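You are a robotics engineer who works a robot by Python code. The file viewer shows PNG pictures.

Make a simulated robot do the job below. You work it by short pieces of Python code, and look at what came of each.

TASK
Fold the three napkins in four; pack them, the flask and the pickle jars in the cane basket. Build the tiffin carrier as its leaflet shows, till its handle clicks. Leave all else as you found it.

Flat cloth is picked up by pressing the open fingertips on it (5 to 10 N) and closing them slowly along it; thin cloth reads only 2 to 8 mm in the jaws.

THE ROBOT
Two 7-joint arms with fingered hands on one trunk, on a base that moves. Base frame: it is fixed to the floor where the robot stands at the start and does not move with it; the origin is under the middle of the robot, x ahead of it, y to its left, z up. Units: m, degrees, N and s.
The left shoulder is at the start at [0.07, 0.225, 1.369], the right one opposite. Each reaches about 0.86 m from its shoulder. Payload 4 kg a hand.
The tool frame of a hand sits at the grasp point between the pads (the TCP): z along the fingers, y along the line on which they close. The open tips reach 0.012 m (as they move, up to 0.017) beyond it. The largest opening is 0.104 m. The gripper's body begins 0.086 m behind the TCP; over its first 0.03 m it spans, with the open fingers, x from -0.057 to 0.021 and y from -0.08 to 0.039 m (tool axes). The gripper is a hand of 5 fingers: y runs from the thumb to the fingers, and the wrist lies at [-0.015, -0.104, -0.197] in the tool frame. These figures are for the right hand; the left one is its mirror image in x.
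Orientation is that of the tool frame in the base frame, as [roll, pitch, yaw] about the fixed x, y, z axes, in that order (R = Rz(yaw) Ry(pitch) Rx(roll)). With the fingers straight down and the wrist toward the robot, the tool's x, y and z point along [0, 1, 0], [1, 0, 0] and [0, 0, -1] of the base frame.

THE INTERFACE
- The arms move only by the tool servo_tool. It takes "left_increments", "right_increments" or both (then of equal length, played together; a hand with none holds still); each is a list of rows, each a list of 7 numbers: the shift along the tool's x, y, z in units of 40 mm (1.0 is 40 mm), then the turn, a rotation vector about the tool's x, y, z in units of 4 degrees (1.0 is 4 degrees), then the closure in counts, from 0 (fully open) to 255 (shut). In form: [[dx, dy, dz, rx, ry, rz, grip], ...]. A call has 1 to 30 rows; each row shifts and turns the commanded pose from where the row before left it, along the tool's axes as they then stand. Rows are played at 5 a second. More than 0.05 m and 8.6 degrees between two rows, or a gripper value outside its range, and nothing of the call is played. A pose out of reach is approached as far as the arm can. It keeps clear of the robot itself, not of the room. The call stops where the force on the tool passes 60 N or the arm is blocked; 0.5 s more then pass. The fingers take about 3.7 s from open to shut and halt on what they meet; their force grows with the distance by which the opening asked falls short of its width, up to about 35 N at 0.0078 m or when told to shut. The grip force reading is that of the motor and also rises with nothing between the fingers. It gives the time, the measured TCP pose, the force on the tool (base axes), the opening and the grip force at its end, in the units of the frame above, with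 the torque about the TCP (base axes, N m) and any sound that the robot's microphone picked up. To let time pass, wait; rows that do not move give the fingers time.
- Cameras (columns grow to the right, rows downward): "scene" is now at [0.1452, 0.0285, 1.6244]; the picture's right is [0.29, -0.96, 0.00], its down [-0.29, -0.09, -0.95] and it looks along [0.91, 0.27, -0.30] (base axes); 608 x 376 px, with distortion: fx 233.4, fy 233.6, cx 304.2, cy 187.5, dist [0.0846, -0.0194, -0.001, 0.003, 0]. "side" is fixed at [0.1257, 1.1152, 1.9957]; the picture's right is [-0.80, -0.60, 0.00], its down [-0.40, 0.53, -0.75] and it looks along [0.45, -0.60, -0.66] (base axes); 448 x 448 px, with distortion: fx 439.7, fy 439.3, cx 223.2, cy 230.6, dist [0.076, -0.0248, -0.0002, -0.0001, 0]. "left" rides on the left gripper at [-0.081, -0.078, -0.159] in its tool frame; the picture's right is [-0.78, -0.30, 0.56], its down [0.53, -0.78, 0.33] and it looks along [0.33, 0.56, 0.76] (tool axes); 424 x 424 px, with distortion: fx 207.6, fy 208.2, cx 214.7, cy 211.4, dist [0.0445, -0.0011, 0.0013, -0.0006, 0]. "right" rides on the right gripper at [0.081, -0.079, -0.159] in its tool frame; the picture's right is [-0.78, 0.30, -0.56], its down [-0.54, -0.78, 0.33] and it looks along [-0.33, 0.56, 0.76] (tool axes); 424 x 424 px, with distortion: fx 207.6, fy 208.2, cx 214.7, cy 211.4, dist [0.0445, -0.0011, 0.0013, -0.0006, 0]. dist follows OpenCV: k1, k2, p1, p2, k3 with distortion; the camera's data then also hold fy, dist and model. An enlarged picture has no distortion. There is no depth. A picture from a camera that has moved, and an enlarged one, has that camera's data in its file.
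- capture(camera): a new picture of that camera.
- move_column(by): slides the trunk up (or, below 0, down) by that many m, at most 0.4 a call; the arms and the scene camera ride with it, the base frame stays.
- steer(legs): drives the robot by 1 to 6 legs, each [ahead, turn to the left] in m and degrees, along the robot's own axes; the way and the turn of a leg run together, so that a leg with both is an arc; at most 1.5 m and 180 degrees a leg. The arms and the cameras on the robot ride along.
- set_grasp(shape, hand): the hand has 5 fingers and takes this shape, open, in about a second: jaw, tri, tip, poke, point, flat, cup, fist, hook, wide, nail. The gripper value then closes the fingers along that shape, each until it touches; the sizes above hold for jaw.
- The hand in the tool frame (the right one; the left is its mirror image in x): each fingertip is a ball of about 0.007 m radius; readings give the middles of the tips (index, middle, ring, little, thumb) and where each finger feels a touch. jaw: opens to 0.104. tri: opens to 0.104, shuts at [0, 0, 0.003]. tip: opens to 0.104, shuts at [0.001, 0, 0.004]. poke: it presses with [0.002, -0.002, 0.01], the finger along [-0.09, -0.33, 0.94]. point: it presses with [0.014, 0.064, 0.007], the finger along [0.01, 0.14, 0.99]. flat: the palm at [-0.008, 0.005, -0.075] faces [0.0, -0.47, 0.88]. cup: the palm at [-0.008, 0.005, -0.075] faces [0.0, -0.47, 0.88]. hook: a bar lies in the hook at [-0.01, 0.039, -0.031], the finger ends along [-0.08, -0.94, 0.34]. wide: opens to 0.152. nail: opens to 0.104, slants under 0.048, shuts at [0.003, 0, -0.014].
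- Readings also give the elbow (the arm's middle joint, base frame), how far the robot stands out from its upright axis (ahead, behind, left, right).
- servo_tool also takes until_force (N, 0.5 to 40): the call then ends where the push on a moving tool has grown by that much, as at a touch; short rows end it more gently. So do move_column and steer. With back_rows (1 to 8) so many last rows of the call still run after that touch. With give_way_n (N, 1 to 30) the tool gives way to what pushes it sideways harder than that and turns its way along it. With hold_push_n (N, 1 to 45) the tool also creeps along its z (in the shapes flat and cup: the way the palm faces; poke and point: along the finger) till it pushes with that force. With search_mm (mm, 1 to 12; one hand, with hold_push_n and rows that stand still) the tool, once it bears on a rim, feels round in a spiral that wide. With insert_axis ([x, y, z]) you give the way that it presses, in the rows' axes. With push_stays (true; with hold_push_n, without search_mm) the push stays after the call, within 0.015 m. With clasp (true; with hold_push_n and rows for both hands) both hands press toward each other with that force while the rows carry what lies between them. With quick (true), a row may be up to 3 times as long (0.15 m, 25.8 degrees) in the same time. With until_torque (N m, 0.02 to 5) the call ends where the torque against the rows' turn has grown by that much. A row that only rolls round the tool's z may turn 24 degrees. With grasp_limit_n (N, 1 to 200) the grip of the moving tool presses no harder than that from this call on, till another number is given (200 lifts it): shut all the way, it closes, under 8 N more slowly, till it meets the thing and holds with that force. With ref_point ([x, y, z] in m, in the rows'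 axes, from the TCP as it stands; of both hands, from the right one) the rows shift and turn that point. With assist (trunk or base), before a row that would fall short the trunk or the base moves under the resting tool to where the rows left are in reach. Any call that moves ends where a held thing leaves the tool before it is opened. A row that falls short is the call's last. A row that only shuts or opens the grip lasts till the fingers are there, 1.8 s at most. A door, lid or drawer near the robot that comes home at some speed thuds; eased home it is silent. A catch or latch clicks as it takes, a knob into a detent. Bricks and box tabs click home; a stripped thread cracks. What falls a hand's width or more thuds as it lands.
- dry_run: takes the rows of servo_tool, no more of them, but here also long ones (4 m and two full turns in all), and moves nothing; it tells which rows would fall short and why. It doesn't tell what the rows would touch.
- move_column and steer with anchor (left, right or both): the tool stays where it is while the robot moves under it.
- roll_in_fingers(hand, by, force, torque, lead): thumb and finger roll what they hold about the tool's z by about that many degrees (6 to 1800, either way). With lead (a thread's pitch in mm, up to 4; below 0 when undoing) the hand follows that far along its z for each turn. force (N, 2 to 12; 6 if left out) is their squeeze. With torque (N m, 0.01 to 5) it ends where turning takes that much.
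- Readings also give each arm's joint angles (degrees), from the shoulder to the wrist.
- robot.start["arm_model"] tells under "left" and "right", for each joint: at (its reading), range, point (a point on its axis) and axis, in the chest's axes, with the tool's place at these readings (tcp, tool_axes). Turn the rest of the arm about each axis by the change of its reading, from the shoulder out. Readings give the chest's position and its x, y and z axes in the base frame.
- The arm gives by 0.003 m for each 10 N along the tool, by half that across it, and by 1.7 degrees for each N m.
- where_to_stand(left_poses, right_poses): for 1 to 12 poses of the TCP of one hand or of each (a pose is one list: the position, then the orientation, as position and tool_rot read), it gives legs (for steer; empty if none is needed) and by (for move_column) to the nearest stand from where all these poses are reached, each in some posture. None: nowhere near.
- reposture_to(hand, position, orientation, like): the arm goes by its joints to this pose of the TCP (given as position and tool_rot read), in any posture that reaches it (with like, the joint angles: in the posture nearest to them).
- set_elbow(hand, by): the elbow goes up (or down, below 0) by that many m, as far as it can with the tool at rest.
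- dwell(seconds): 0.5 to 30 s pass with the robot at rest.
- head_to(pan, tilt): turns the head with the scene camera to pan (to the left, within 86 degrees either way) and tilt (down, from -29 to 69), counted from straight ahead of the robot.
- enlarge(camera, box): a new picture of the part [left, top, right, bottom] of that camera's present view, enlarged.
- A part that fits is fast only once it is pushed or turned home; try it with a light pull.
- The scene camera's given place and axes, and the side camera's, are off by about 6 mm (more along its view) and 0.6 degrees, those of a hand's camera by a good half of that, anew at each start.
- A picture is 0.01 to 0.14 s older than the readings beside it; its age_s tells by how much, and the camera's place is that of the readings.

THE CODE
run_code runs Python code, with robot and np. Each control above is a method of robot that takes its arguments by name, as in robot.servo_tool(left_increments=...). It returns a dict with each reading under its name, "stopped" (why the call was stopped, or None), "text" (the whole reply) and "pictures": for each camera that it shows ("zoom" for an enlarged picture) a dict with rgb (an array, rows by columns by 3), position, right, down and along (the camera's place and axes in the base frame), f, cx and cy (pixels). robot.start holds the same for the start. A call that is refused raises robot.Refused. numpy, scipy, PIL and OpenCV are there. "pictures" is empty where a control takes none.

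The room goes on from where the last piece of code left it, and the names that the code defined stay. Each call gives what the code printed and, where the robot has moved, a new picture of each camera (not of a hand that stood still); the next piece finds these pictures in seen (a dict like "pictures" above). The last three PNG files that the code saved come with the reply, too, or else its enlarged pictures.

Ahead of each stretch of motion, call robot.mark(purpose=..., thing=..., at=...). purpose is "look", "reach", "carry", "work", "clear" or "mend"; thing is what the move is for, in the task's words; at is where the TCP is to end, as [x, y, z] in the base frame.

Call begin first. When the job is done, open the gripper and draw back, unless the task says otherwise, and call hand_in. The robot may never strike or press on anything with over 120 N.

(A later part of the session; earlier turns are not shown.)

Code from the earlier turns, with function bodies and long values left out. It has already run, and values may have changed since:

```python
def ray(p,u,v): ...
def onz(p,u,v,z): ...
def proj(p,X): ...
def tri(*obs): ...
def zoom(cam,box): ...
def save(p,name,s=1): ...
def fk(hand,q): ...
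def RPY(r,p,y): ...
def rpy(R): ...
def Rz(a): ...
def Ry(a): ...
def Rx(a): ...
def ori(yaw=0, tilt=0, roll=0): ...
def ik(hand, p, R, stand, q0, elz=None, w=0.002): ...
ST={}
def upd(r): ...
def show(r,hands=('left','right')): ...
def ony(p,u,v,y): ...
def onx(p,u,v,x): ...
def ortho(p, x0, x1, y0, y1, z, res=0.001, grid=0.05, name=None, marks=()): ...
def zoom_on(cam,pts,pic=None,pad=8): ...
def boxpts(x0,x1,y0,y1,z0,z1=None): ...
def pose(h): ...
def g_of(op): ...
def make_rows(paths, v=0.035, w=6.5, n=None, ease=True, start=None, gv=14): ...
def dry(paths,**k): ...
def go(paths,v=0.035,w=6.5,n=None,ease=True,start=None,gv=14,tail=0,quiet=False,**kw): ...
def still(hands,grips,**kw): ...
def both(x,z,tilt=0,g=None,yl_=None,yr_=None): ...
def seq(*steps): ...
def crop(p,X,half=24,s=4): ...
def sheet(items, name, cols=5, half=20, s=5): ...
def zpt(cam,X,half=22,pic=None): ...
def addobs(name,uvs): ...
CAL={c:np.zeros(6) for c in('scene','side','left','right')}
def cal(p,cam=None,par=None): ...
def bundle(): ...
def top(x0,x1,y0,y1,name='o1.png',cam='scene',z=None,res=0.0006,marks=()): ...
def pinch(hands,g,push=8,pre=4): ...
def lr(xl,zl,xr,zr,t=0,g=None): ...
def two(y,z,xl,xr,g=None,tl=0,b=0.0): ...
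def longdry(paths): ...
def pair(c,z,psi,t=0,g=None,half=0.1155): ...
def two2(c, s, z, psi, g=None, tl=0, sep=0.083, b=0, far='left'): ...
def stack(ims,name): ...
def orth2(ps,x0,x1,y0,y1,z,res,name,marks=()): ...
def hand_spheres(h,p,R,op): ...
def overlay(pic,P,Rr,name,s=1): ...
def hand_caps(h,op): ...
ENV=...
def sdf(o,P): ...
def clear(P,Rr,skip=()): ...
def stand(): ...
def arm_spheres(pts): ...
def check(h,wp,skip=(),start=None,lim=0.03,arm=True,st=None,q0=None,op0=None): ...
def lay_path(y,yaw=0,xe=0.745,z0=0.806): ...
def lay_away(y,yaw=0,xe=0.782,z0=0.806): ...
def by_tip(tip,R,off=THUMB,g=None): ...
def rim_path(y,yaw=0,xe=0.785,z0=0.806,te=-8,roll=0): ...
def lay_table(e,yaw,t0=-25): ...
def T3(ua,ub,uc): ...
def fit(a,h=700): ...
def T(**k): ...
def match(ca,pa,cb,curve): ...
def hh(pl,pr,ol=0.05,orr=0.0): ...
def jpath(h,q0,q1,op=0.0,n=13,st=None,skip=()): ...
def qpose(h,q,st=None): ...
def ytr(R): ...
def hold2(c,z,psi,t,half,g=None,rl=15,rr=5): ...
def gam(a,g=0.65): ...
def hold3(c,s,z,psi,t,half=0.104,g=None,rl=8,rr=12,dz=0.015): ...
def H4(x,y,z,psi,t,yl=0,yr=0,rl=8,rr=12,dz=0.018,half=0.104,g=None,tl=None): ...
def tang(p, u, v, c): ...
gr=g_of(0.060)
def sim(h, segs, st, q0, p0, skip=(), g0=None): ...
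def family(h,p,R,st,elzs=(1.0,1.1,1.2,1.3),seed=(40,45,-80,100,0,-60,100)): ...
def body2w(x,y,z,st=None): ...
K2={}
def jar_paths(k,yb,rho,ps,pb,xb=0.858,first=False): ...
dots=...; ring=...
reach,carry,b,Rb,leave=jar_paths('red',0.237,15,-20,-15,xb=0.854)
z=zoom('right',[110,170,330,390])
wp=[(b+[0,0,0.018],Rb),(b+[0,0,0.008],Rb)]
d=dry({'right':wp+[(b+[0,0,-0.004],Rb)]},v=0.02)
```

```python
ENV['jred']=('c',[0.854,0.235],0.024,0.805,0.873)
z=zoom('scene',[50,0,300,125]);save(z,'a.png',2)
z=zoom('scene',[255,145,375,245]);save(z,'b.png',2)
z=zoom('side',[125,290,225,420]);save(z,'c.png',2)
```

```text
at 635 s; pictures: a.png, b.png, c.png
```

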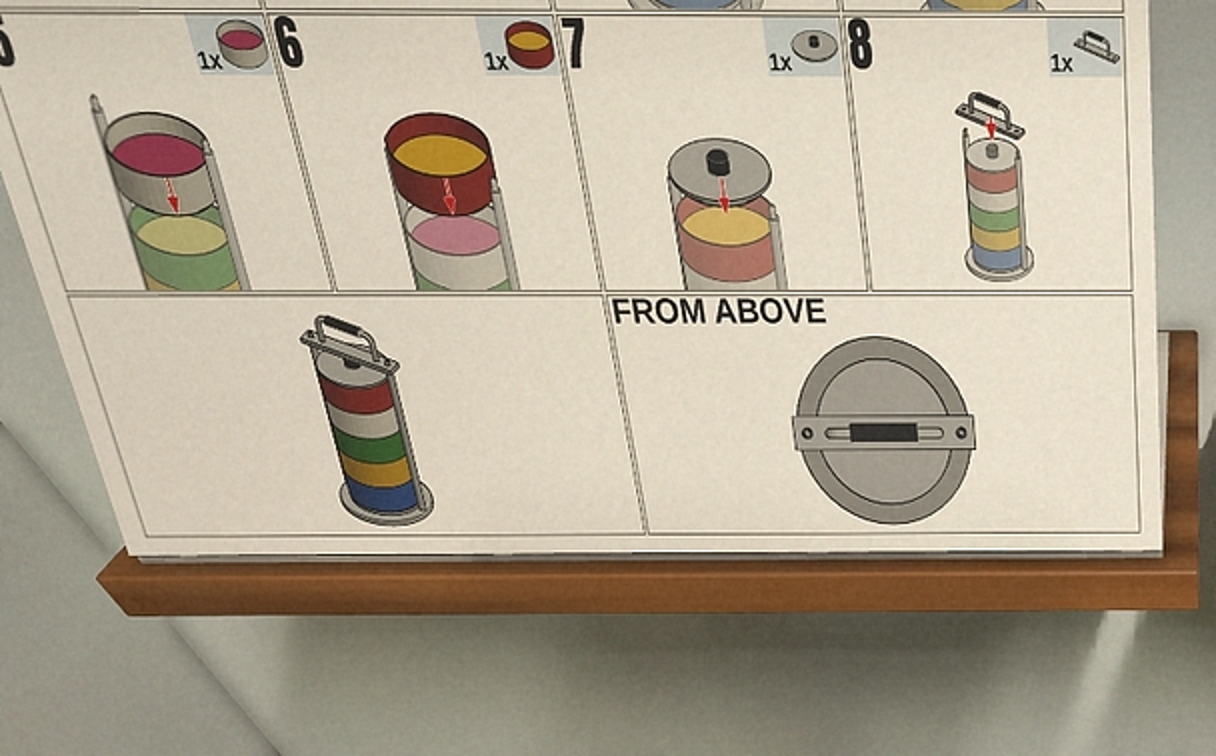

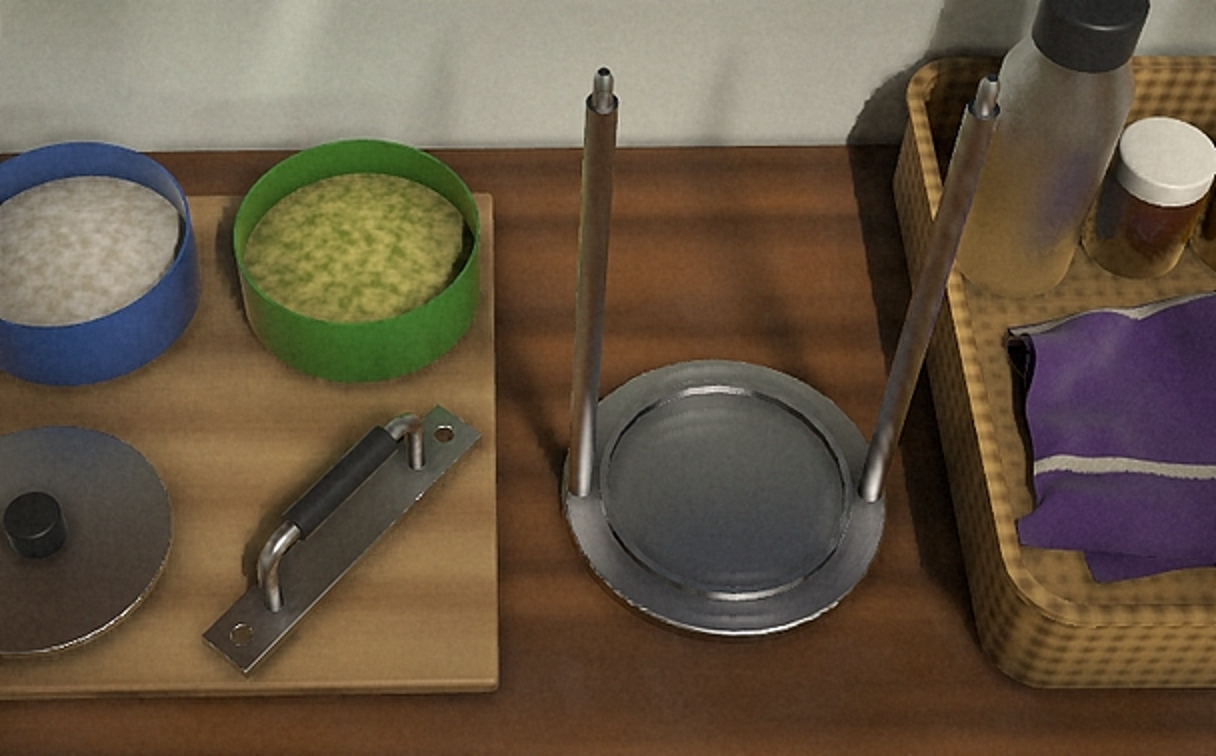

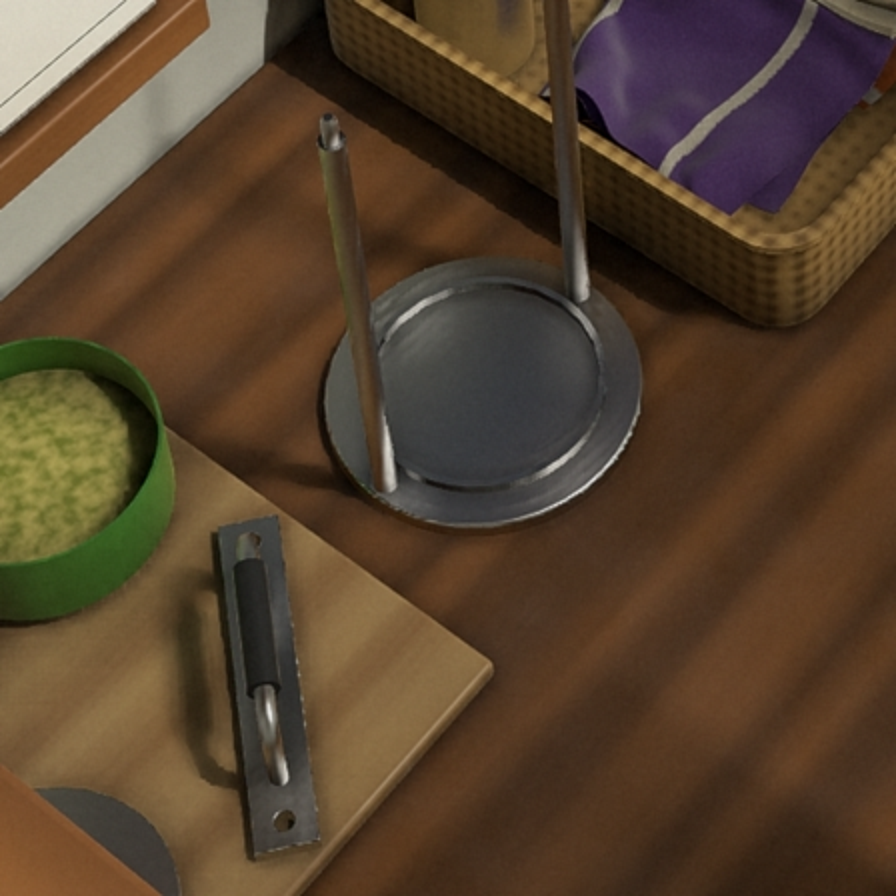

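```python
pl=robot.capture(camera='left')['pictures']['left'];save(pl,'a.png',2)
print({k:(v['position'] if isinstance(v,dict) else None) for k,v in K2.items()})
```

```text
{'sA': array([0.2962, 0.6556, 1.5696]), 'sB': array([0.2962, 0.6556, 1.5696]), 'sF': array([0.2962, 0.6556, 1.5696]), 'lA': array([0.4502, 0.8656, 1.1487]), 'lW': array([0.4502, 0.8656, 1.1487]), 'rF': array([0.4473, 0.4535, 1.1506])}
at 635 s; pictures: a.png
```

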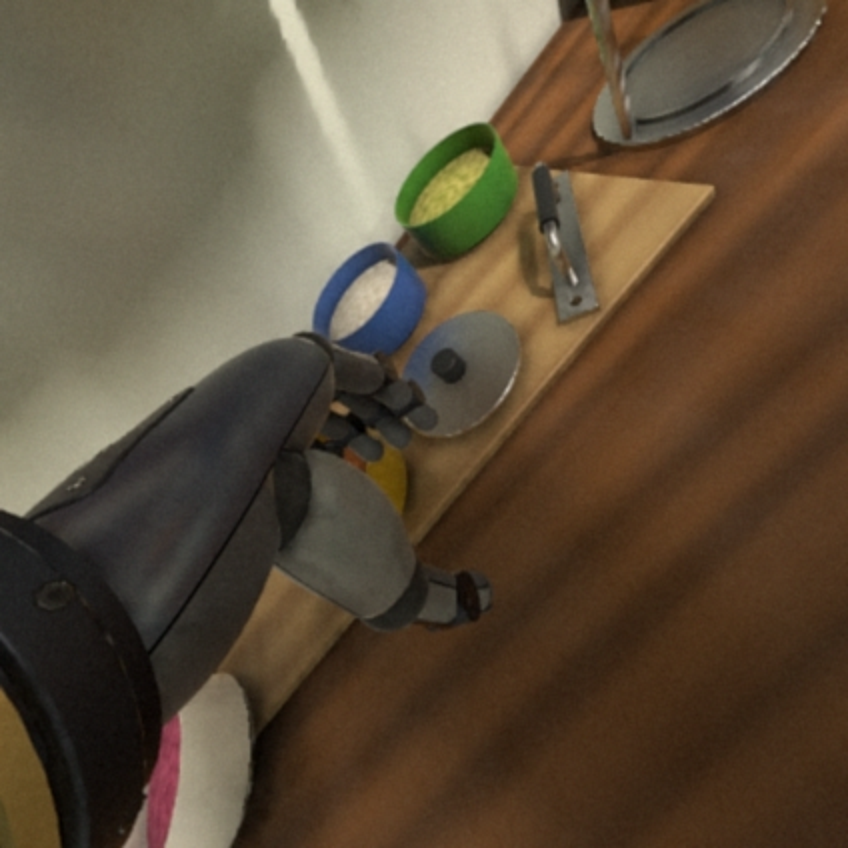

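```python
K3={}
K3['lG']=cal(zoom('left',[145,50,275,180]),'left');save(K3['lG'],'a.png',2)
K3['sG']=cal(zoom('scene',[215,150,315,212]),'scene');save(K3['sG'],'b.png',2)
K3['dG']=cal(zoom('side',[65,330,145,410]),'side');save(K3['dG'],'c.png',2)
print(CAL)
```

```text
{'scene': array([-0.1318,  0.5114, -0.0841,  5.5757,  0.3506,  0.969 ]), 'side': array([-0.0041, -0.15  ,  0.058 , -0.1084,  1.2476, -3.0468]), 'left': array([-0.0568,  0.2837, -0.1267, -1.7195,  1.7592,  4.4319]), 'right': array([-0.062 ,  0.0251, -0.0319, -0.2171,  1.1735,  4.7775])}
at 635 s; pictures: a.png, b.png, c.png
```

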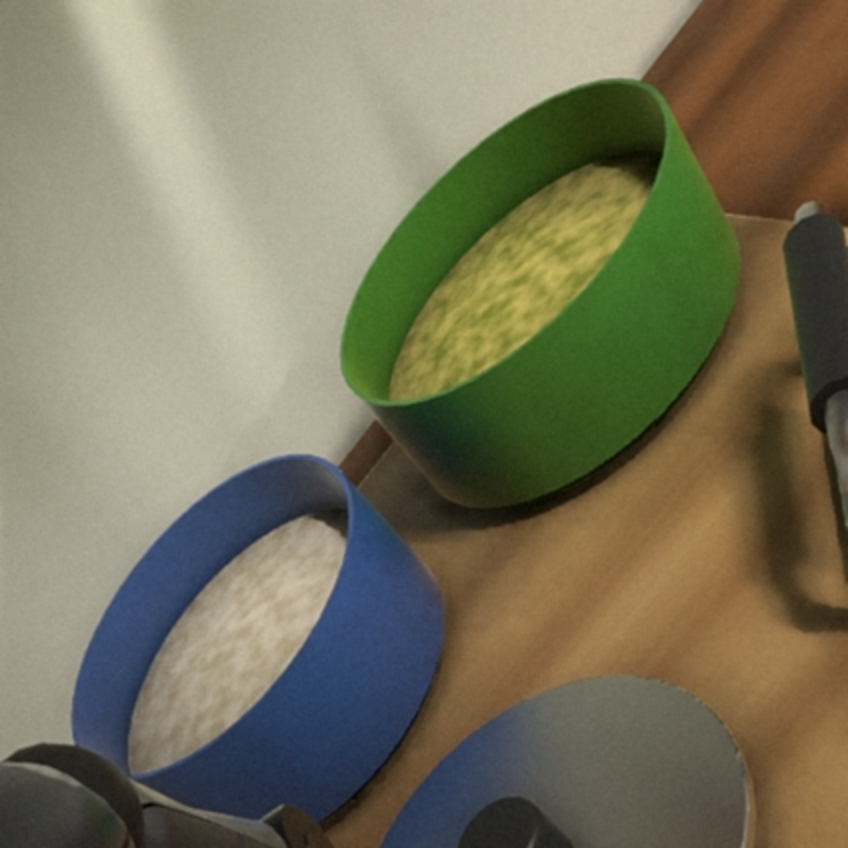

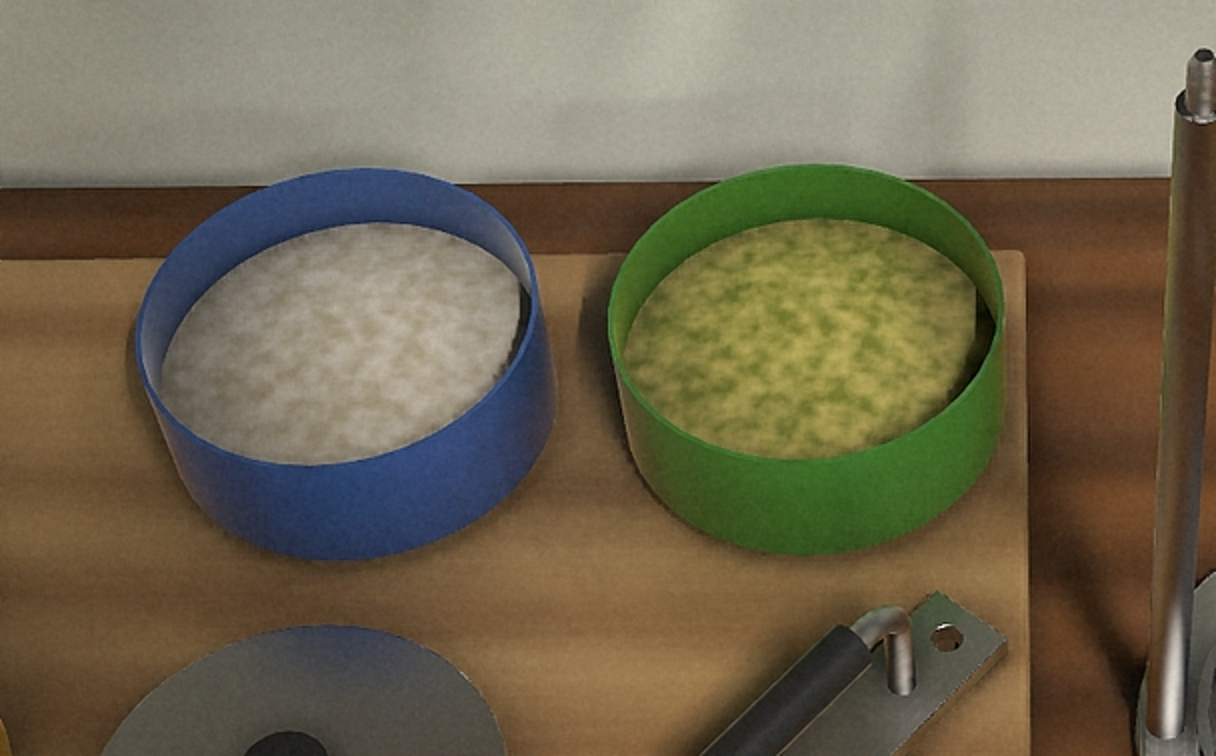

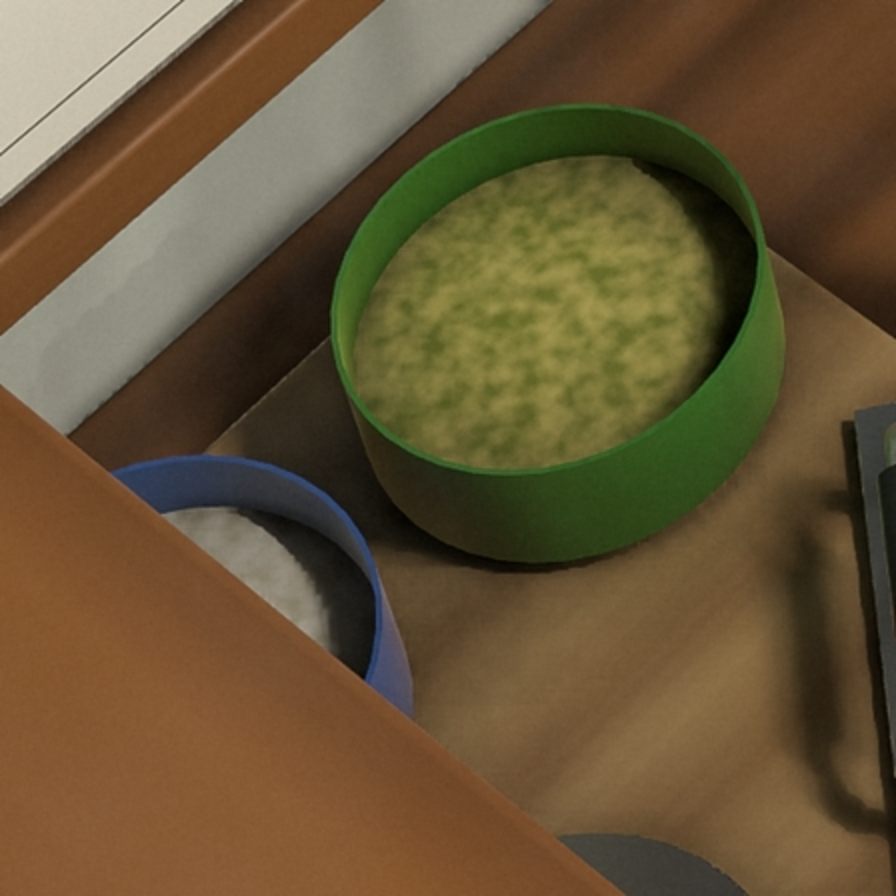

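```python
from scipy.optimize import least_squares
def cfit(obs,x0,fixr=None,fixz=None,fixc=None):
    def un(x):
        x=np.array(x,float)
        if fixr is not None: x[3]=fixr
        if fixz is not None: x[2]=fixz
        if fixc is not None: x[:2]=fixc
        return x
    def f(x):
        y=un(x);return [np.linalg.norm(onz(p,(u+0.5)/2-0.5,(v+0.5)/2-0.5,y[2])[:2]-y[:2])-y[3] for p,uv in obs for u,v in uv]+list(1e-6*(x-x0))
    s=least_squares(f,np.array(x0,float));y=un(s.x);print(y.round(4),'rms mm',round(1000*np.sqrt(np.mean(s.fun[:-4]**2)),2));return y
gr_=cfit([(K3['lG'],[(341,355),(380,268),(480,147),(620,79),(668,110),(400,404),(520,350),(630,235)]),
 (K3['sG'],[(608,315),(660,217),(815,163),(950,205),(1004,300),(930,424),(790,461),(660,422)]),
 (K3['dG'],[(331,315),(400,177),(580,103),(720,152),(766,250),(700,392),(510,475),(380,432)])],[0.82,0.73,0.86,0.053])
gb_=cfit([(K3['lG'],[(480,508),(580,478),(680,393),(735,295)]),(K3['sG'],[(690,523),(805,554),(930,517)]),(K3['dG'],[(430,533),(540,563),(660,532),(750,450)])],[0.82,0.73,0.815,0.053],fixr=gr_[3])
bl_=cfit([(K3['lG'],[(72,710),(110,612),(200,508),(300,455),(349,490),(320,625),(240,724)]),(K3['sG'],[(136,345),(200,228),(365,167),(490,206),(539,300),(460,420),(305,466),(180,430)])],[0.82,0.87,0.86,0.053])
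```

```text
[0.8273 0.7196 0.857  0.0557] rms mm 1.24
[0.8261 0.7204 0.8163 0.0557] rms mm 0.37
[0.8279 0.8529 0.856  0.0558] rms mm 0.93
at 635 s; pictures: none, as the robot has not moved
```

```python
am=robot.start['arm_model'];print([ (j['range']) for j in am['left']['joints']] if 'joints' in am['left'] else am['left'])
K3['sR']=cal(zoom('scene',[75,150,225,250]),'scene');save(K3['sR'],'a.png',2)
K3['sL']=cal(zoom('scene',[213,190,303,242]),'scene');save(K3['sL'],'b.png',2)
K3['lL']=cal(zoom('left',[195,75,345,225]),'left');save(K3['lL'],'c.png',2)
```

```text
{'at': [10.05, 98.53, 22.91, 111.74, 95.51, -83.24, 25.05], 'range': [[-66.0, 170.0], [-23.0, 147.0], [-147.0, 147.0], [2.0, 144.0], [-164.0, 164.0], [-115.0, 115.0], [-172.0, 172.0]], 'point': [[0.0697, 0.1548, 0.0001], [0.0697, 0.2248, 0.0001], [0.0671, 0.3227, 0.0146], [0.0779, 0.55, 0.0592], [0.162, 0.5262, 0.1103], [0.3284, 0.4377, 0.2046], [0.3615, 0.4377, 0.1607]], 'axis': [[0.0, -1.0, -0.0002], [0.9846, 0.0, 0.1747], [0.0259, -0.9889, -0.1462], [0.5425, 0.1367, -0.8289], [-0.7895, 0.42, -0.4474], [-0.3377, -0.9061, -0.2547], [-0.6018, -0.0002, 0.7987]], 'slides': [False, False, False, False, False, False, False], 'tcp': [0.4329, 0.4227, 0.0073], 'tool_axes': [[-0.0005, 1.0, -0.0002], [1.0, 0.0005, 0.0], [0.0, -0.0002, -1.0]]}
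at 635 s; pictures: a.png, b.png, c.png
```

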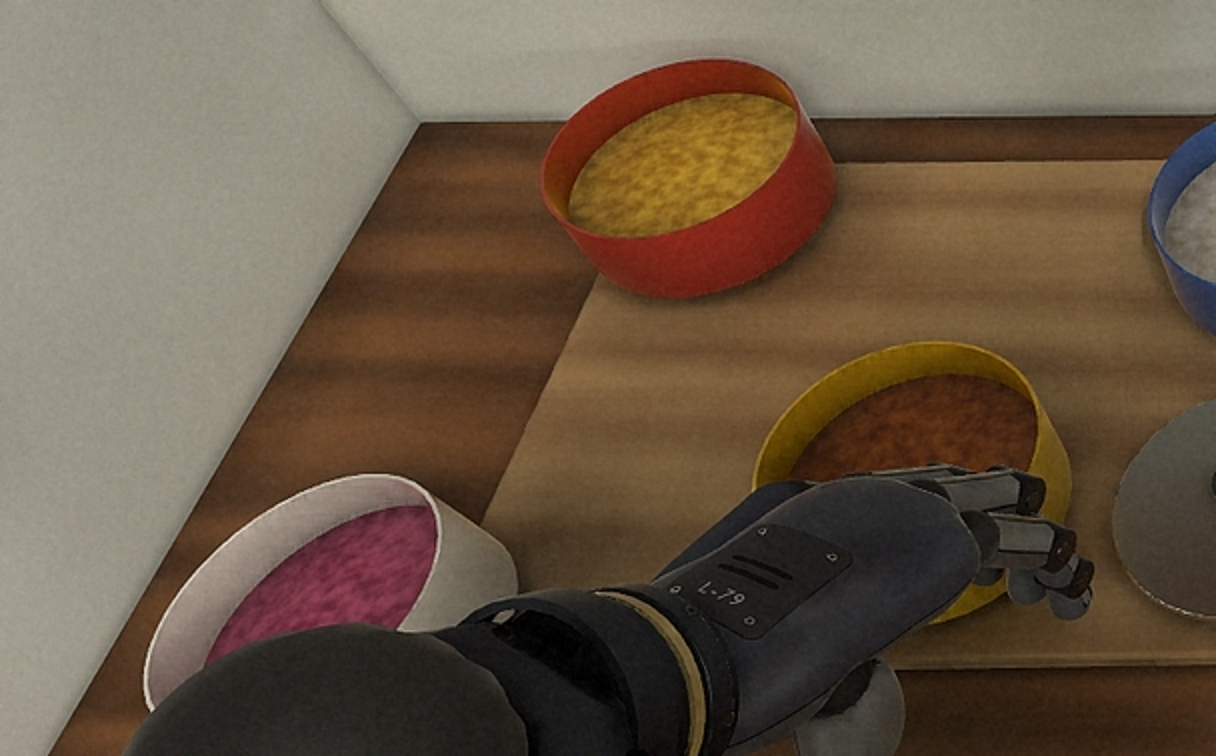

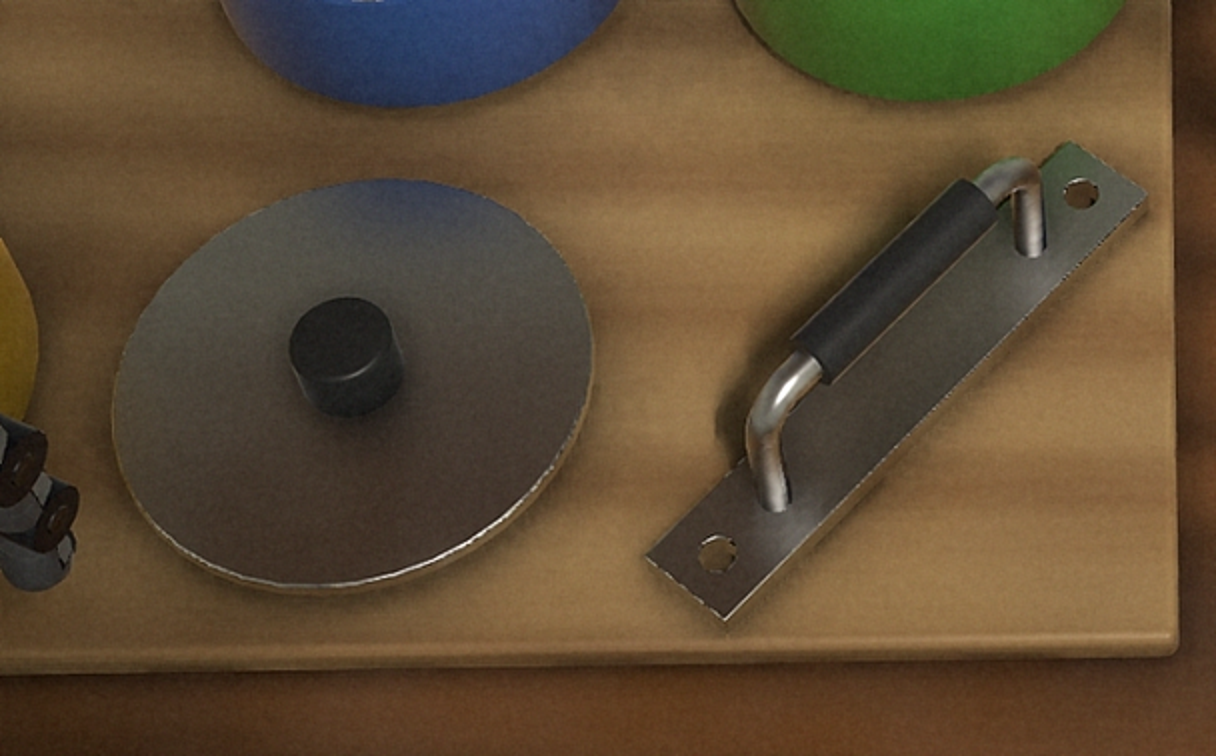

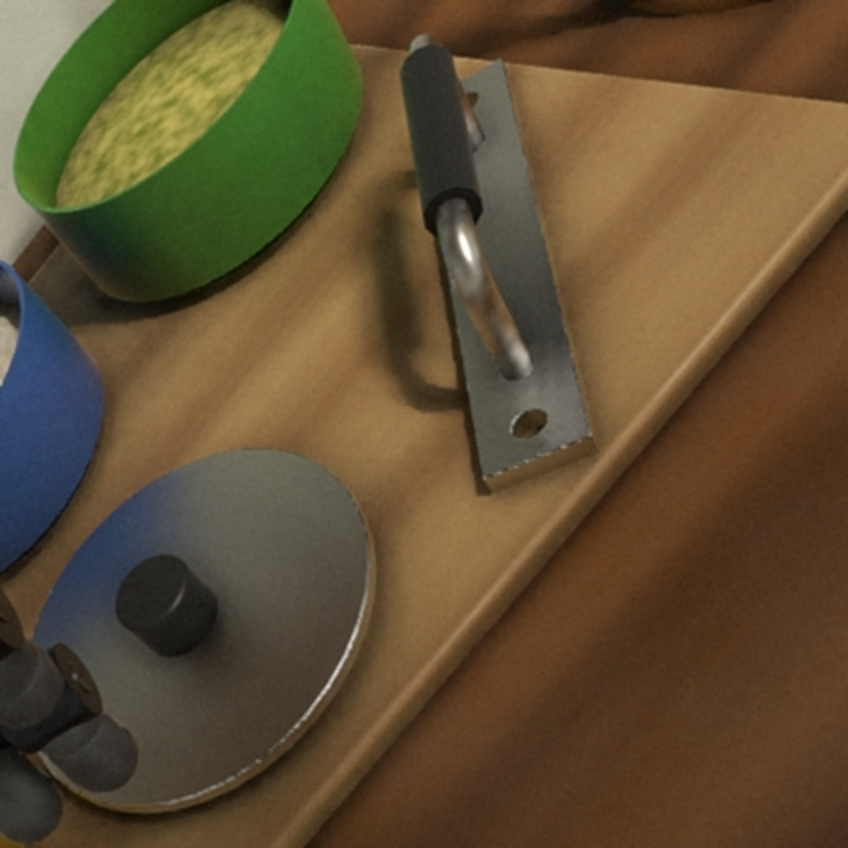

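```python
rd_=cfit([(K3['sR'],[(541,185),(590,107),(715,58),(790,85),(802,115),(760,190),(630,237),(560,220)])],[0.86,1.16,0.857,0.055],fixz=0.8565)
yl_=cfit([(K3['sR'],[(752,485),(800,398),(925,341),(1010,365),(1043,420)])],[0.69,1.0,0.857,0.055],fixz=0.8565)
ld_=cfit([(K3['sL'],[(112,405),(200,240),(395,178),(540,225),(594,355),(520,505),(320,586),(170,538)]),(K3['lL'],[(250,449),(340,480),(372,570),(310,712),(160,808),(80,560)])],[0.68,0.86,0.82,0.056])
kn_=cfit([(K3['sL'],[(289,348),(347,296),(394,330),(335,378)]),(K3['lL'],[(116,605),(163,555),(186,578),(140,630)])],[0.68,0.86,0.835,0.012])
def tri2(*obs):
    A=np.zeros((3,3));bb=np.zeros(3);rs=[]
    for p,(u,v) in obs:
        o,w=ray(p,(u+0.5)/2-0.5,(v+0.5)/2-0.5);w=w/np.linalg.norm(w);M=np.eye(3)-np.outer(w,w);A+=M;bb+=M@o;rs.append((o,M))
    x=np.linalg.solve(A,bb);print(x.round(4),[round(1000*np.linalg.norm(M@(x-o)),1) for o,M in rs]);return x
def o2(p,u,v,z): return onz(p,(u+0.5)/2-0.5,(v+0.5)/2-0.5,z)
hA=tri2((K3['sL'],(717,553)),(K3['lL'],(528,423)))
tri2((K3['sL'],(724,617)),(K3['lL'],(591,435)));tri2((K3['sL'],(646,555)),(K3['lL'],(484,476)));tri2((K3['sL'],(1146,194)),(K3['lL'],(501,60)))
tri2((K3['sL'],(812,365)),(K3['lL'],(453,213)))
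print(o2(K3['sL'],717,553,0.814),o2(K3['sL'],1080,193,0.814))
save(K2['lW'],'a.png',2);save(K2['sB'],'b.png',2)
```

```text
[0.8594 1.1339 0.8565 0.0558] rms mm 0.98
[0.6895 0.9847 0.8565 0.0562] rms mm 0.45
[0.6914 0.852  0.8172 0.0563] rms mm 1.07
[0.6906 0.8517 0.8346 0.0115] rms mm 0.37
[0.6424 0.7626 0.8175] [np.float64(0.1), np.float64(0.1)]
[0.6261 0.7596 0.8173] [np.float64(0.4), np.float64(0.4)]
[0.6424 0.7789 0.8172] [np.float64(0.0), np.float64(0.0)]
[0.7406 0.6647 0.8169] [np.float64(0.3), np.float64(0.3)]
[0.6697 0.7393 0.855 ] [np.float64(0.3), np.float64(0.3)]
[0.6444 0.7632 0.814 ] [0.7433 0.6813 0.814 ]
at 635 s; pictures: a.png, b.png
```

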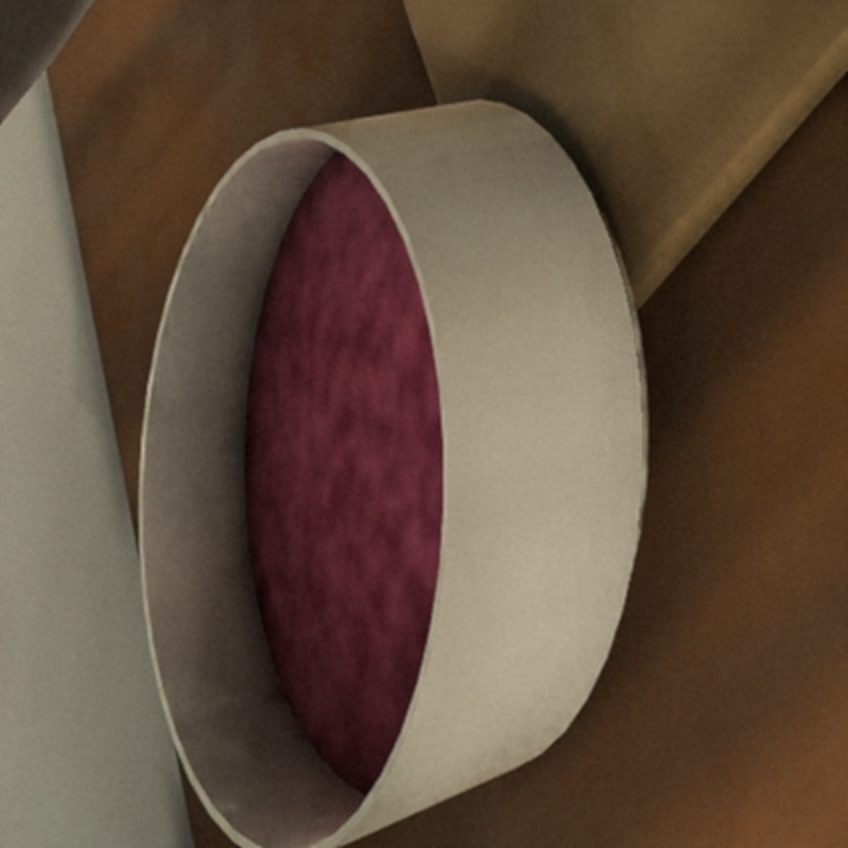

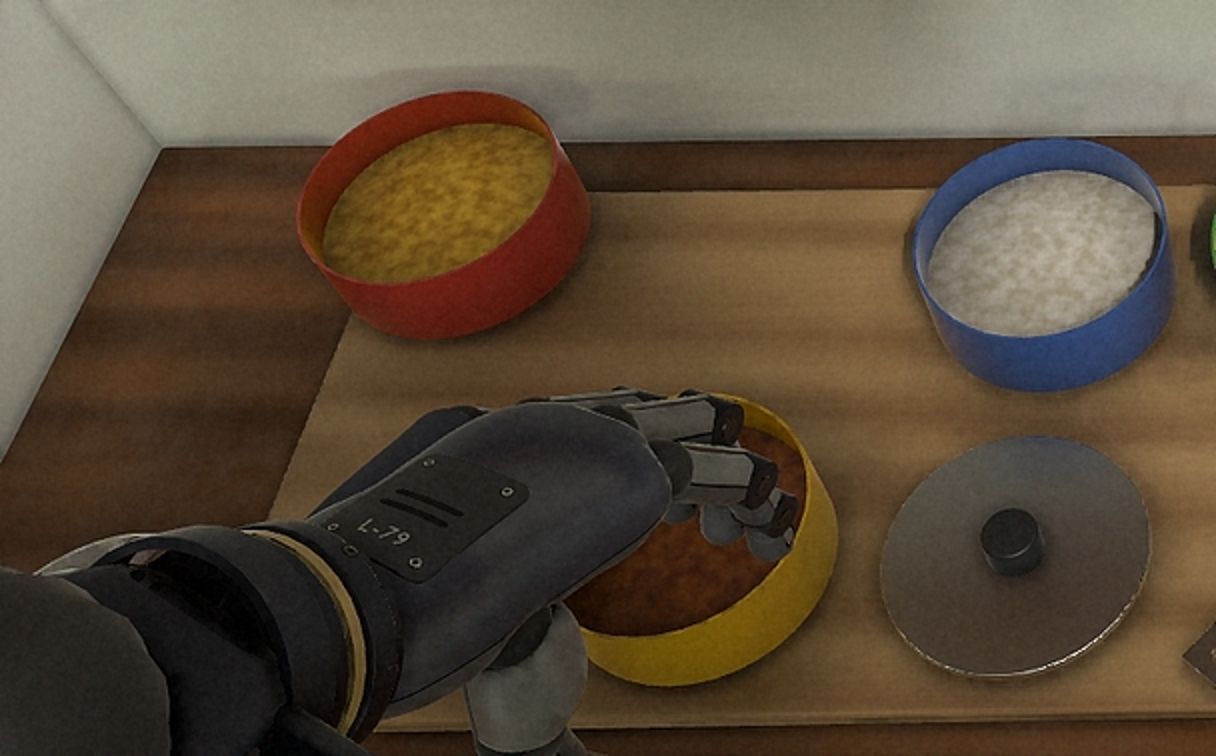

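```python
def cfit3(obs,x0,r=0.0557):
    def f(x):
        n=np.array([x[3],x[4],1]);n/=np.linalg.norm(n);e=[]
        for p,uv,dz in obs:
            c=x[:3]+n*dz
            for u,v in uv:
                o,w=ray(p,(u+0.5)/2-0.5,(v+0.5)/2-0.5);q=o+w*((c-o)@n)/(w@n);e.append(np.linalg.norm(q-c)-r)
        return e
    s=least_squares(f,np.array(x0,float));x=s.x;print(x.round(4),'tilt',round(np.degrees(np.arctan(np.hypot(x[3],x[4]))),1),'dir',round(np.degrees(np.arctan2(x[4],x[3])),0),'rms',round(1000*np.sqrt(np.mean(s.fun**2)),2));return x
wh_=cfit3([(K2['lW'],[(297,128),(375,180),(430,330),(443,460),(425,640),(368,797),(200,803),(148,620),(141,480),(165,310),(220,180)],0),
 (K3['sR'],[(143,680),(185,584),(280,505),(372,473),(425,490),(441,535),(425,590)],0),
 (K2['lW'],[(500,102),(580,172),(632,300),(648,450),(620,620),(560,745)],-0.041)],[0.62,1.2,0.855,0,0])
```

```text
[0.624  1.1917 0.8605 0.0114 0.1812] tilt 10.3 dir 86.0 rms 1.11
at 635 s; pictures: none, as the robot has not moved
```

```python
TIN={'blue':np.array([0.8279,0.8529,0.8565]),'yel':np.array([0.6895,0.9847,0.8565]),'green':np.array([0.827,0.7198,0.8565]),'white':np.array([0.624,1.1917,0.8605]),'red':np.array([0.8594,1.1339,0.8565])}
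for k in('tyel','twhite','handle'): ENV.pop(k,None)
for k,c in TIN.items(): ENV['t'+k]=('c',list(c[:2]),0.0557,0.8,c[2]+(0.008 if k=='white' else 0))
ENV['lid']=('c',[0.691,0.852],0.056,0.8,0.818);ENV['knob']=('c',[0.6906,0.8517],0.012,0.8,0.835)
hA=np.array([0.6424,0.7626,0.8173]);hB=o2(K3['sL'],1080,193,0.8173);print(hB,np.linalg.norm(hA-hB),np.degrees(np.arctan2(*(hA-hB)[1::-1])))
for i,t in enumerate(np.linspace(0.13,0.87,7)): ENV['hd%d'%i]=('c',list((hA+(hB-hA)*t)[:2]),0.008,0.8,0.863)
print(o2(K3['sR'],600,272,0.811),o2(K3['sR'],482,525,0.811))
st=stand();qL=np.array(ST['left_joint angles'])
for (fx,fy) in((0.60,0.56),(0.57,0.56),(0.60,0.60)):
  for ph in(-20,-35,-50,-65):
    hd=Rz(ph)@[1,0,0];R=ori(ph,6,8);out=[]
    for lev,zz,ent in((1,0.85,0.105),(3,0.932,0.105),(4,0.973,0.105),(5,1.015,0.105),(5,1.015,0),(6,1.10,0)):
        p=np.array([fx,fy,zz])-ent*hd
        q,e,er,pts=ik('left',p,R,st,qL,elz=1.05)
        out.append((lev,round(e,3),q[3:6].round(0).tolist(),pts[5][:2].round(2).tolist()))
    print(fx,fy,ph);[print('    ',o) for o in out]
```

```text
[0.7411 0.6812 0.8173] 0.12791806488339286 140.47820192143314
[0.8211 1.1761 0.811 ] [0.6853 1.1746 0.811 ]
0.6 0.56 -20
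     (1, np.float64(0.0), [115.0, -43.0, -59.0], [0.38, 0.63])
     (3, np.float64(0.0), [125.0, -45.0, -74.0], [0.38, 0.63])
     (4, np.float64(0.0), [128.0, -46.0, -85.0], [0.38, 0.63])
     (5, np.float64(0.0), [131.0, -28.0, -114.0], [0.38, 0.63])
     (5, np.float64(0.0), [113.0, -12.0, -107.0], [0.48, 0.59])
     (6, np.float64(0.0), [115.0, 26.0, -114.0], [0.48, 0.59])
0.6 0.56 -35
     (1, np.float64(0.0), [120.0, -20.0, -63.0], [0.41, 0.68])
     (3, np.float64(0.0), [130.0, -11.0, -91.0], [0.41, 0.68])
     (4, np.float64(0.0), [134.0, -5.0, -101.0], [0.41, 0.68])
     (5, np.float64(0.0), [137.0, 0.0, -110.0], [0.41, 0.68])
     (5, np.float64(0.0), [116.0, 2.0, -100.0], [0.49, 0.62])
     (6, np.float64(0.0), [118.0, 5.0, -113.0], [0.49, 0.62])
0.6 0.56 -50
     (1, np.float64(0.0), [121.0, 5.0, -66.0], [0.44, 0.73])
     (3, np.float64(0.0), [131.0, 11.0, -81.0], [0.44, 0.73])
     (4, np.float64(0.0), [135.0, 15.0, -89.0], [0.44, 0.73])
     (5, np.float64(0.0), [138.0, 20.0, -97.0], [0.44, 0.73])
     (5, np.float64(0.0), [117.0, 16.0, -93.0], [0.51, 0.65])
     (6, np.float64(0.0), [118.0, 20.0, -107.0], [0.51, 0.65])
0.6 0.56 -65
     (1, np.float64(0.0), [117.0, 27.0, -59.0], [0.49, 0.76])
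     (3, np.float64(0.0), [127.0, 31.0, -72.0], [0.49, 0.76])
     (4, np.float64(0.0), [131.0, 35.0, -79.0], [0.49, 0.76])
     (5, np.float64(0.0), [133.0, 39.0, -87.0], [0.49, 0.76])
     (5, np.float64(0.0), [115.0, 31.0, -87.0], [0.54, 0.67])
     (6, np.float64(0.0), [117.0, 34.0, -101.0], [0.54, 0.67])
0.57 0.56 -20
     (1, np.float64(0.0), [117.0, -46.0, -58.0], [0.35, 0.63])
     (3, np.float64(0.0), [127.0, -49.0, -73.0], [0.35, 0.63])
     (4, np.float64(0.0), [131.0, -51.0, -81.0], [0.35, 0.63])
     (5, np.float64(0.0), [133.0, -51.0, -96.0], [0.35, 0.63])
     (5, np.float64(0.0), [117.0, -14.0, -110.0], [0.45, 0.59])
     (6, np.float64(0.0), [119.0, 34.0, -114.0], [0.45, 0.59])
0.57 0.56 -35
     (1, np.float64(0.0), [123.0, -23.0, -61.0], [0.38, 0.68])
     (3, np.float64(0.0), [134.0, -27.0, -77.0], [0.38, 0.68])
     (4, np.float64(0.0), [137.0, -12.0, -103.0], [0.38, 0.68])
     (5, np.float64(0.0), [140.0, -5.0, -113.0], [0.38, 0.68])
     (5, np.float64(0.0), [121.0, -0.0, -103.0], [0.46, 0.62])
     (6, np.float64(0.0), [122.0, 17.0, -114.0], [0.46, 0.62])
0.57 0.56 -50
     (1, np.float64(0.0), [125.0, -0.0, -67.0], [0.41, 0.73])
     (3, np.float64(0.0), [135.0, 6.0, -83.0], [0.41, 0.73])
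     (4, np.float64(0.0), [139.0, 10.0, -92.0], [0.41, 0.73])
     (5, np.float64(0.0), [142.0, 16.0, -101.0], [0.41, 0.73])
     (5, np.float64(0.0), [122.0, 14.0, -95.0], [0.48, 0.65])
     (6, np.float64(0.0), [123.0, 18.0, -110.0], [0.48, 0.65])
0.57 0.56 -65
     (1, np.float64(0.0), [122.0, 22.0, -60.0], [0.46, 0.76])
     (3, np.float64(0.0), [132.0, 27.0, -74.0], [0.46, 0.76])
     (4, np.float64(0.0), [136.0, 31.0, -81.0], [0.46, 0.76])
     (5, np.float64(0.0), [138.0, 36.0, -89.0], [0.46, 0.76])
     (5, np.float64(0.0), [120.0, 29.0, -89.0], [0.51, 0.67])
     (6, np.float64(0.0), [122.0, 33.0, -104.0], [0.51, 0.67])
0.6 0.6 -20
     (1, np.float64(0.0), [121.0, -37.0, -59.0], [0.38, 0.67])
     (3, np.float64(0.0), [131.0, -40.0, -74.0], [0.38, 0.67])
     (4, np.float64(0.0), [135.0, -43.0, -83.0], [0.38, 0.67])
     (5, np.float64(0.0), [138.0, -27.0, -114.0], [0.38, 0.67])
     (5, np.float64(0.0), [120.0, -7.0, -108.0], [0.48, 0.63])
     (6, np.float64(0.0), [121.0, 29.0, -114.0], [0.48, 0.63])
0.6 0.6 -35
     (1, np.float64(0.0), [125.0, -14.0, -67.0], [0.41, 0.72])
     (3, np.float64(0.0), [136.0, -6.0, -89.0], [0.41, 0.72])
     (4, np.float64(0.0), [140.0, -1.0, -99.0], [0.41, 0.72])
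     (5, np.float64(0.0), [143.0, 5.0, -108.0], [0.41, 0.72])
     (5, np.float64(0.0), [122.0, 7.0, -100.0], [0.49, 0.66])
     (6, np.float64(0.0), [124.0, 12.0, -114.0], [0.49, 0.66])
0.6 0.6 -50
     (1, np.float64(0.0), [124.0, 9.0, -63.0], [0.44, 0.77])
     (3, np.float64(0.0), [135.0, 15.0, -78.0], [0.44, 0.77])
     (4, np.float64(0.0), [139.0, 19.0, -86.0], [0.44, 0.77])
     (5, np.float64(0.0), [142.0, 25.0, -95.0], [0.44, 0.77])
     (5, np.float64(0.0), [122.0, 21.0, -92.0], [0.51, 0.69])
     (6, np.float64(0.0), [124.0, 25.0, -107.0], [0.51, 0.69])
0.6 0.6 -65
     (1, np.float64(0.0), [120.0, 32.0, -57.0], [0.49, 0.8])
     (3, np.float64(0.0), [130.0, 36.0, -70.0], [0.49, 0.8])
     (4, np.float64(0.0), [133.0, 40.0, -77.0], [0.49, 0.8])
     (5, np.float64(0.0), [136.0, 44.0, -85.0], [0.49, 0.8])
     (5, np.float64(0.0), [120.0, 35.0, -86.0], [0.54, 0.71])
     (6, np.float64(0.0), [122.0, 39.0, -101.0], [0.54, 0.71])
at 635 s; pictures: none, as the robot has not moved
```

```python
F0=np.array([0.7175,0.5564]);rR0=np.array([0.7154,0.4926]);F1=np.array([0.60,0.565]);PH=-45.0
rR1=F1+Rz(PH)[:2,:2]@[0,-0.0639]
def rodpath(ps0,zg=0.945,rl=90):
    ps1=ps0+(PH+1.8);R0=ori(ps0,0,rl);R1=ori(ps1,0,rl)
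    g0_=np.array([*rR0,zg])+R0[:,2]*0.001;g1_=np.array([*rR1,zg])+R1[:,2]*0.001
    lv=[(b+[-0.003,0,0.032],ori(-15,0,17),gr),(b+[-0.05,0.005,0.052],ori(-18,5,32),gr)]
    rch=[(np.array([0.71,0.29,0.945]),ori(ps0,3,62),gr),(g0_-0.09*R0[:,2],ori(ps0,0,rl-4),g_of(0.05)),(g0_-0.04*R0[:,2],R0,g_of(0.05)),(g0_,R0,g_of(0.05))]
    car=[(g0_+[0,0,0.008],R0),((g0_+g1_)/2+[0,0,0.01],ori((ps0+ps1)/2,0,rl)),(g1_+[0,0,0.008],R1)]
    out=[(g1_-0.045*R1[:,2],R1,g_of(0.05)),(np.array([0.50,0.40,0.96]),ori(-30,0,80),g_of(0.05)),(np.array([0.53,0.31,0.97]),ori(5,0,70),g_of(0.05))]
    return lv,rch,car,out,g0_,g1_,R0,R1
for ps0 in(-10,-20,-30):
    lv,rch,car,out,g0_,g1_,R0,R1=rodpath(ps0)
    best,worst,qs,_,_=sim('right',[(lv,0.060,('jred',)),(rch,0.05,('rodR',)),(car,0.011,('rodR','rodL')),(out,0.05,('rodR','rodL'))],stand(),ST['right_joint angles'],pose('right'))
    print(ps0,{k:v for k,v in best.items() if v[0]<0.03},worst);print(np.array(qs))
    dry({'right':lv+rch+car+out},v=0.06)
```

```text
-10 {'bkB': (0.011, [0.85, 0.23, 0.87]), 'bkR': (0.013, [0.85, 0.23, 0.87]), 'bkL': (0.027, [0.72, 0.49, 0.94]), 'nap': (0.024, [0.85, 0.23, 0.87]), 'jyel': (0.028, [0.85, 0.23, 0.87]), 'arm:blue': (0.018, [0.85, 0.24, 0.89]), 'jred': (0.027, [0.79, 0.24, 0.91])} 2.1641473085638598e-05
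[[  73.   63. -104.   72.  109.   -9.   24.]
 [  11.   40.  -32.   85.  161.  -27.  -33.]
 [ -42.  -12.   -2.  121.  144.  -12.  -65.]
 [ -40.   68.   12.   96.  158.  -53.  -34.]]
38 rows: right hand would fall short: row 29 (row 29: the arm would meet the robot's body; short by 0.038 m and 3.0 degrees; another posture of the arm reaches the last pose; with assist the robot looks for a place from which the rows are in reach)
right fingertips at the last pose, as now bent (base frame): [[0.534, 0.46, 0.953], [0.535, 0.459, 0.935], [0.527, 0.46, 0.918], [0.519, 0.451, 0.904], [0.498, 0.5, 0.948]]
-20 {'bkB': (0.011, [0.85, 0.23, 0.87]), 'bkR': (0.013, [0.85, 0.23, 0.87]), 'bkL': (0.029, [0.72, 0.49, 0.94]), 'nap': (0.024, [0.85, 0.23, 0.87]), 'jyel': (0.028, [0.85, 0.23, 0.87]), 'arm:blue': (0.018, [0.85, 0.24, 0.89]), 'jred': (0.027, [0.79, 0.24, 0.91])} 0.0005383028687663075
[[  73.   63. -104.   72.  109.   -9.   24.]
 [   3.   36.  -24.   92.  160.  -16.  -38.]
 [ -43.  -22.   -3.  119.  163.  -15.  -91.]
 [ -42.   71.   11.   96.  163.  -52.  -38.]]
40 rows: right hand would fall short: row 28, 29 (row 28: the arm would meet the robot's body; short by 0.016 m and 5.0 degrees; another posture of the arm reaches the last pose; with assist the robot looks for a place from which the rows are in reach)
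right fingertips at the last pose, as now bent (base frame): [[0.532, 0.479, 0.952], [0.532, 0.478, 0.934], [0.526, 0.482, 0.917], [0.516, 0.475, 0.902], [0.507, 0.527, 0.947]]
-30 {'bkB': (0.011, [0.85, 0.23, 0.87]), 'bkR': (0.013, [0.85, 0.23, 0.87]), 'bkL': (0.029, [0.72, 0.49, 0.94]), 'nap': (0.024, [0.85, 0.23, 0.87]), 'jyel': (0.028, [0.85, 0.23, 0.87]), 'arm:blue': (0.018, [0.85, 0.24, 0.89]), 'jred': (0.027, [0.8, 0.24, 0.91])} 0.00011569941168640119
[[  73.   63. -104.   72.  109.   -9.   24.]
 [  -5.   22.  -11.   97.  124.  -11.  -14.]
 [ -36.    0.  -25.  116.   68.   42.   10.]
 [ -65.   88.   17.   96.   13.   51.  119.]]
41 rows: every row is in reach
right fingertips at the last pose, as now bent (base frame): [[0.525, 0.483, 0.952], [0.525, 0.482, 0.934], [0.519, 0.486, 0.917], [0.508, 0.481, 0.902], [0.507, 0.534, 0.947]]
at 635 s; pictures: scene, side
```

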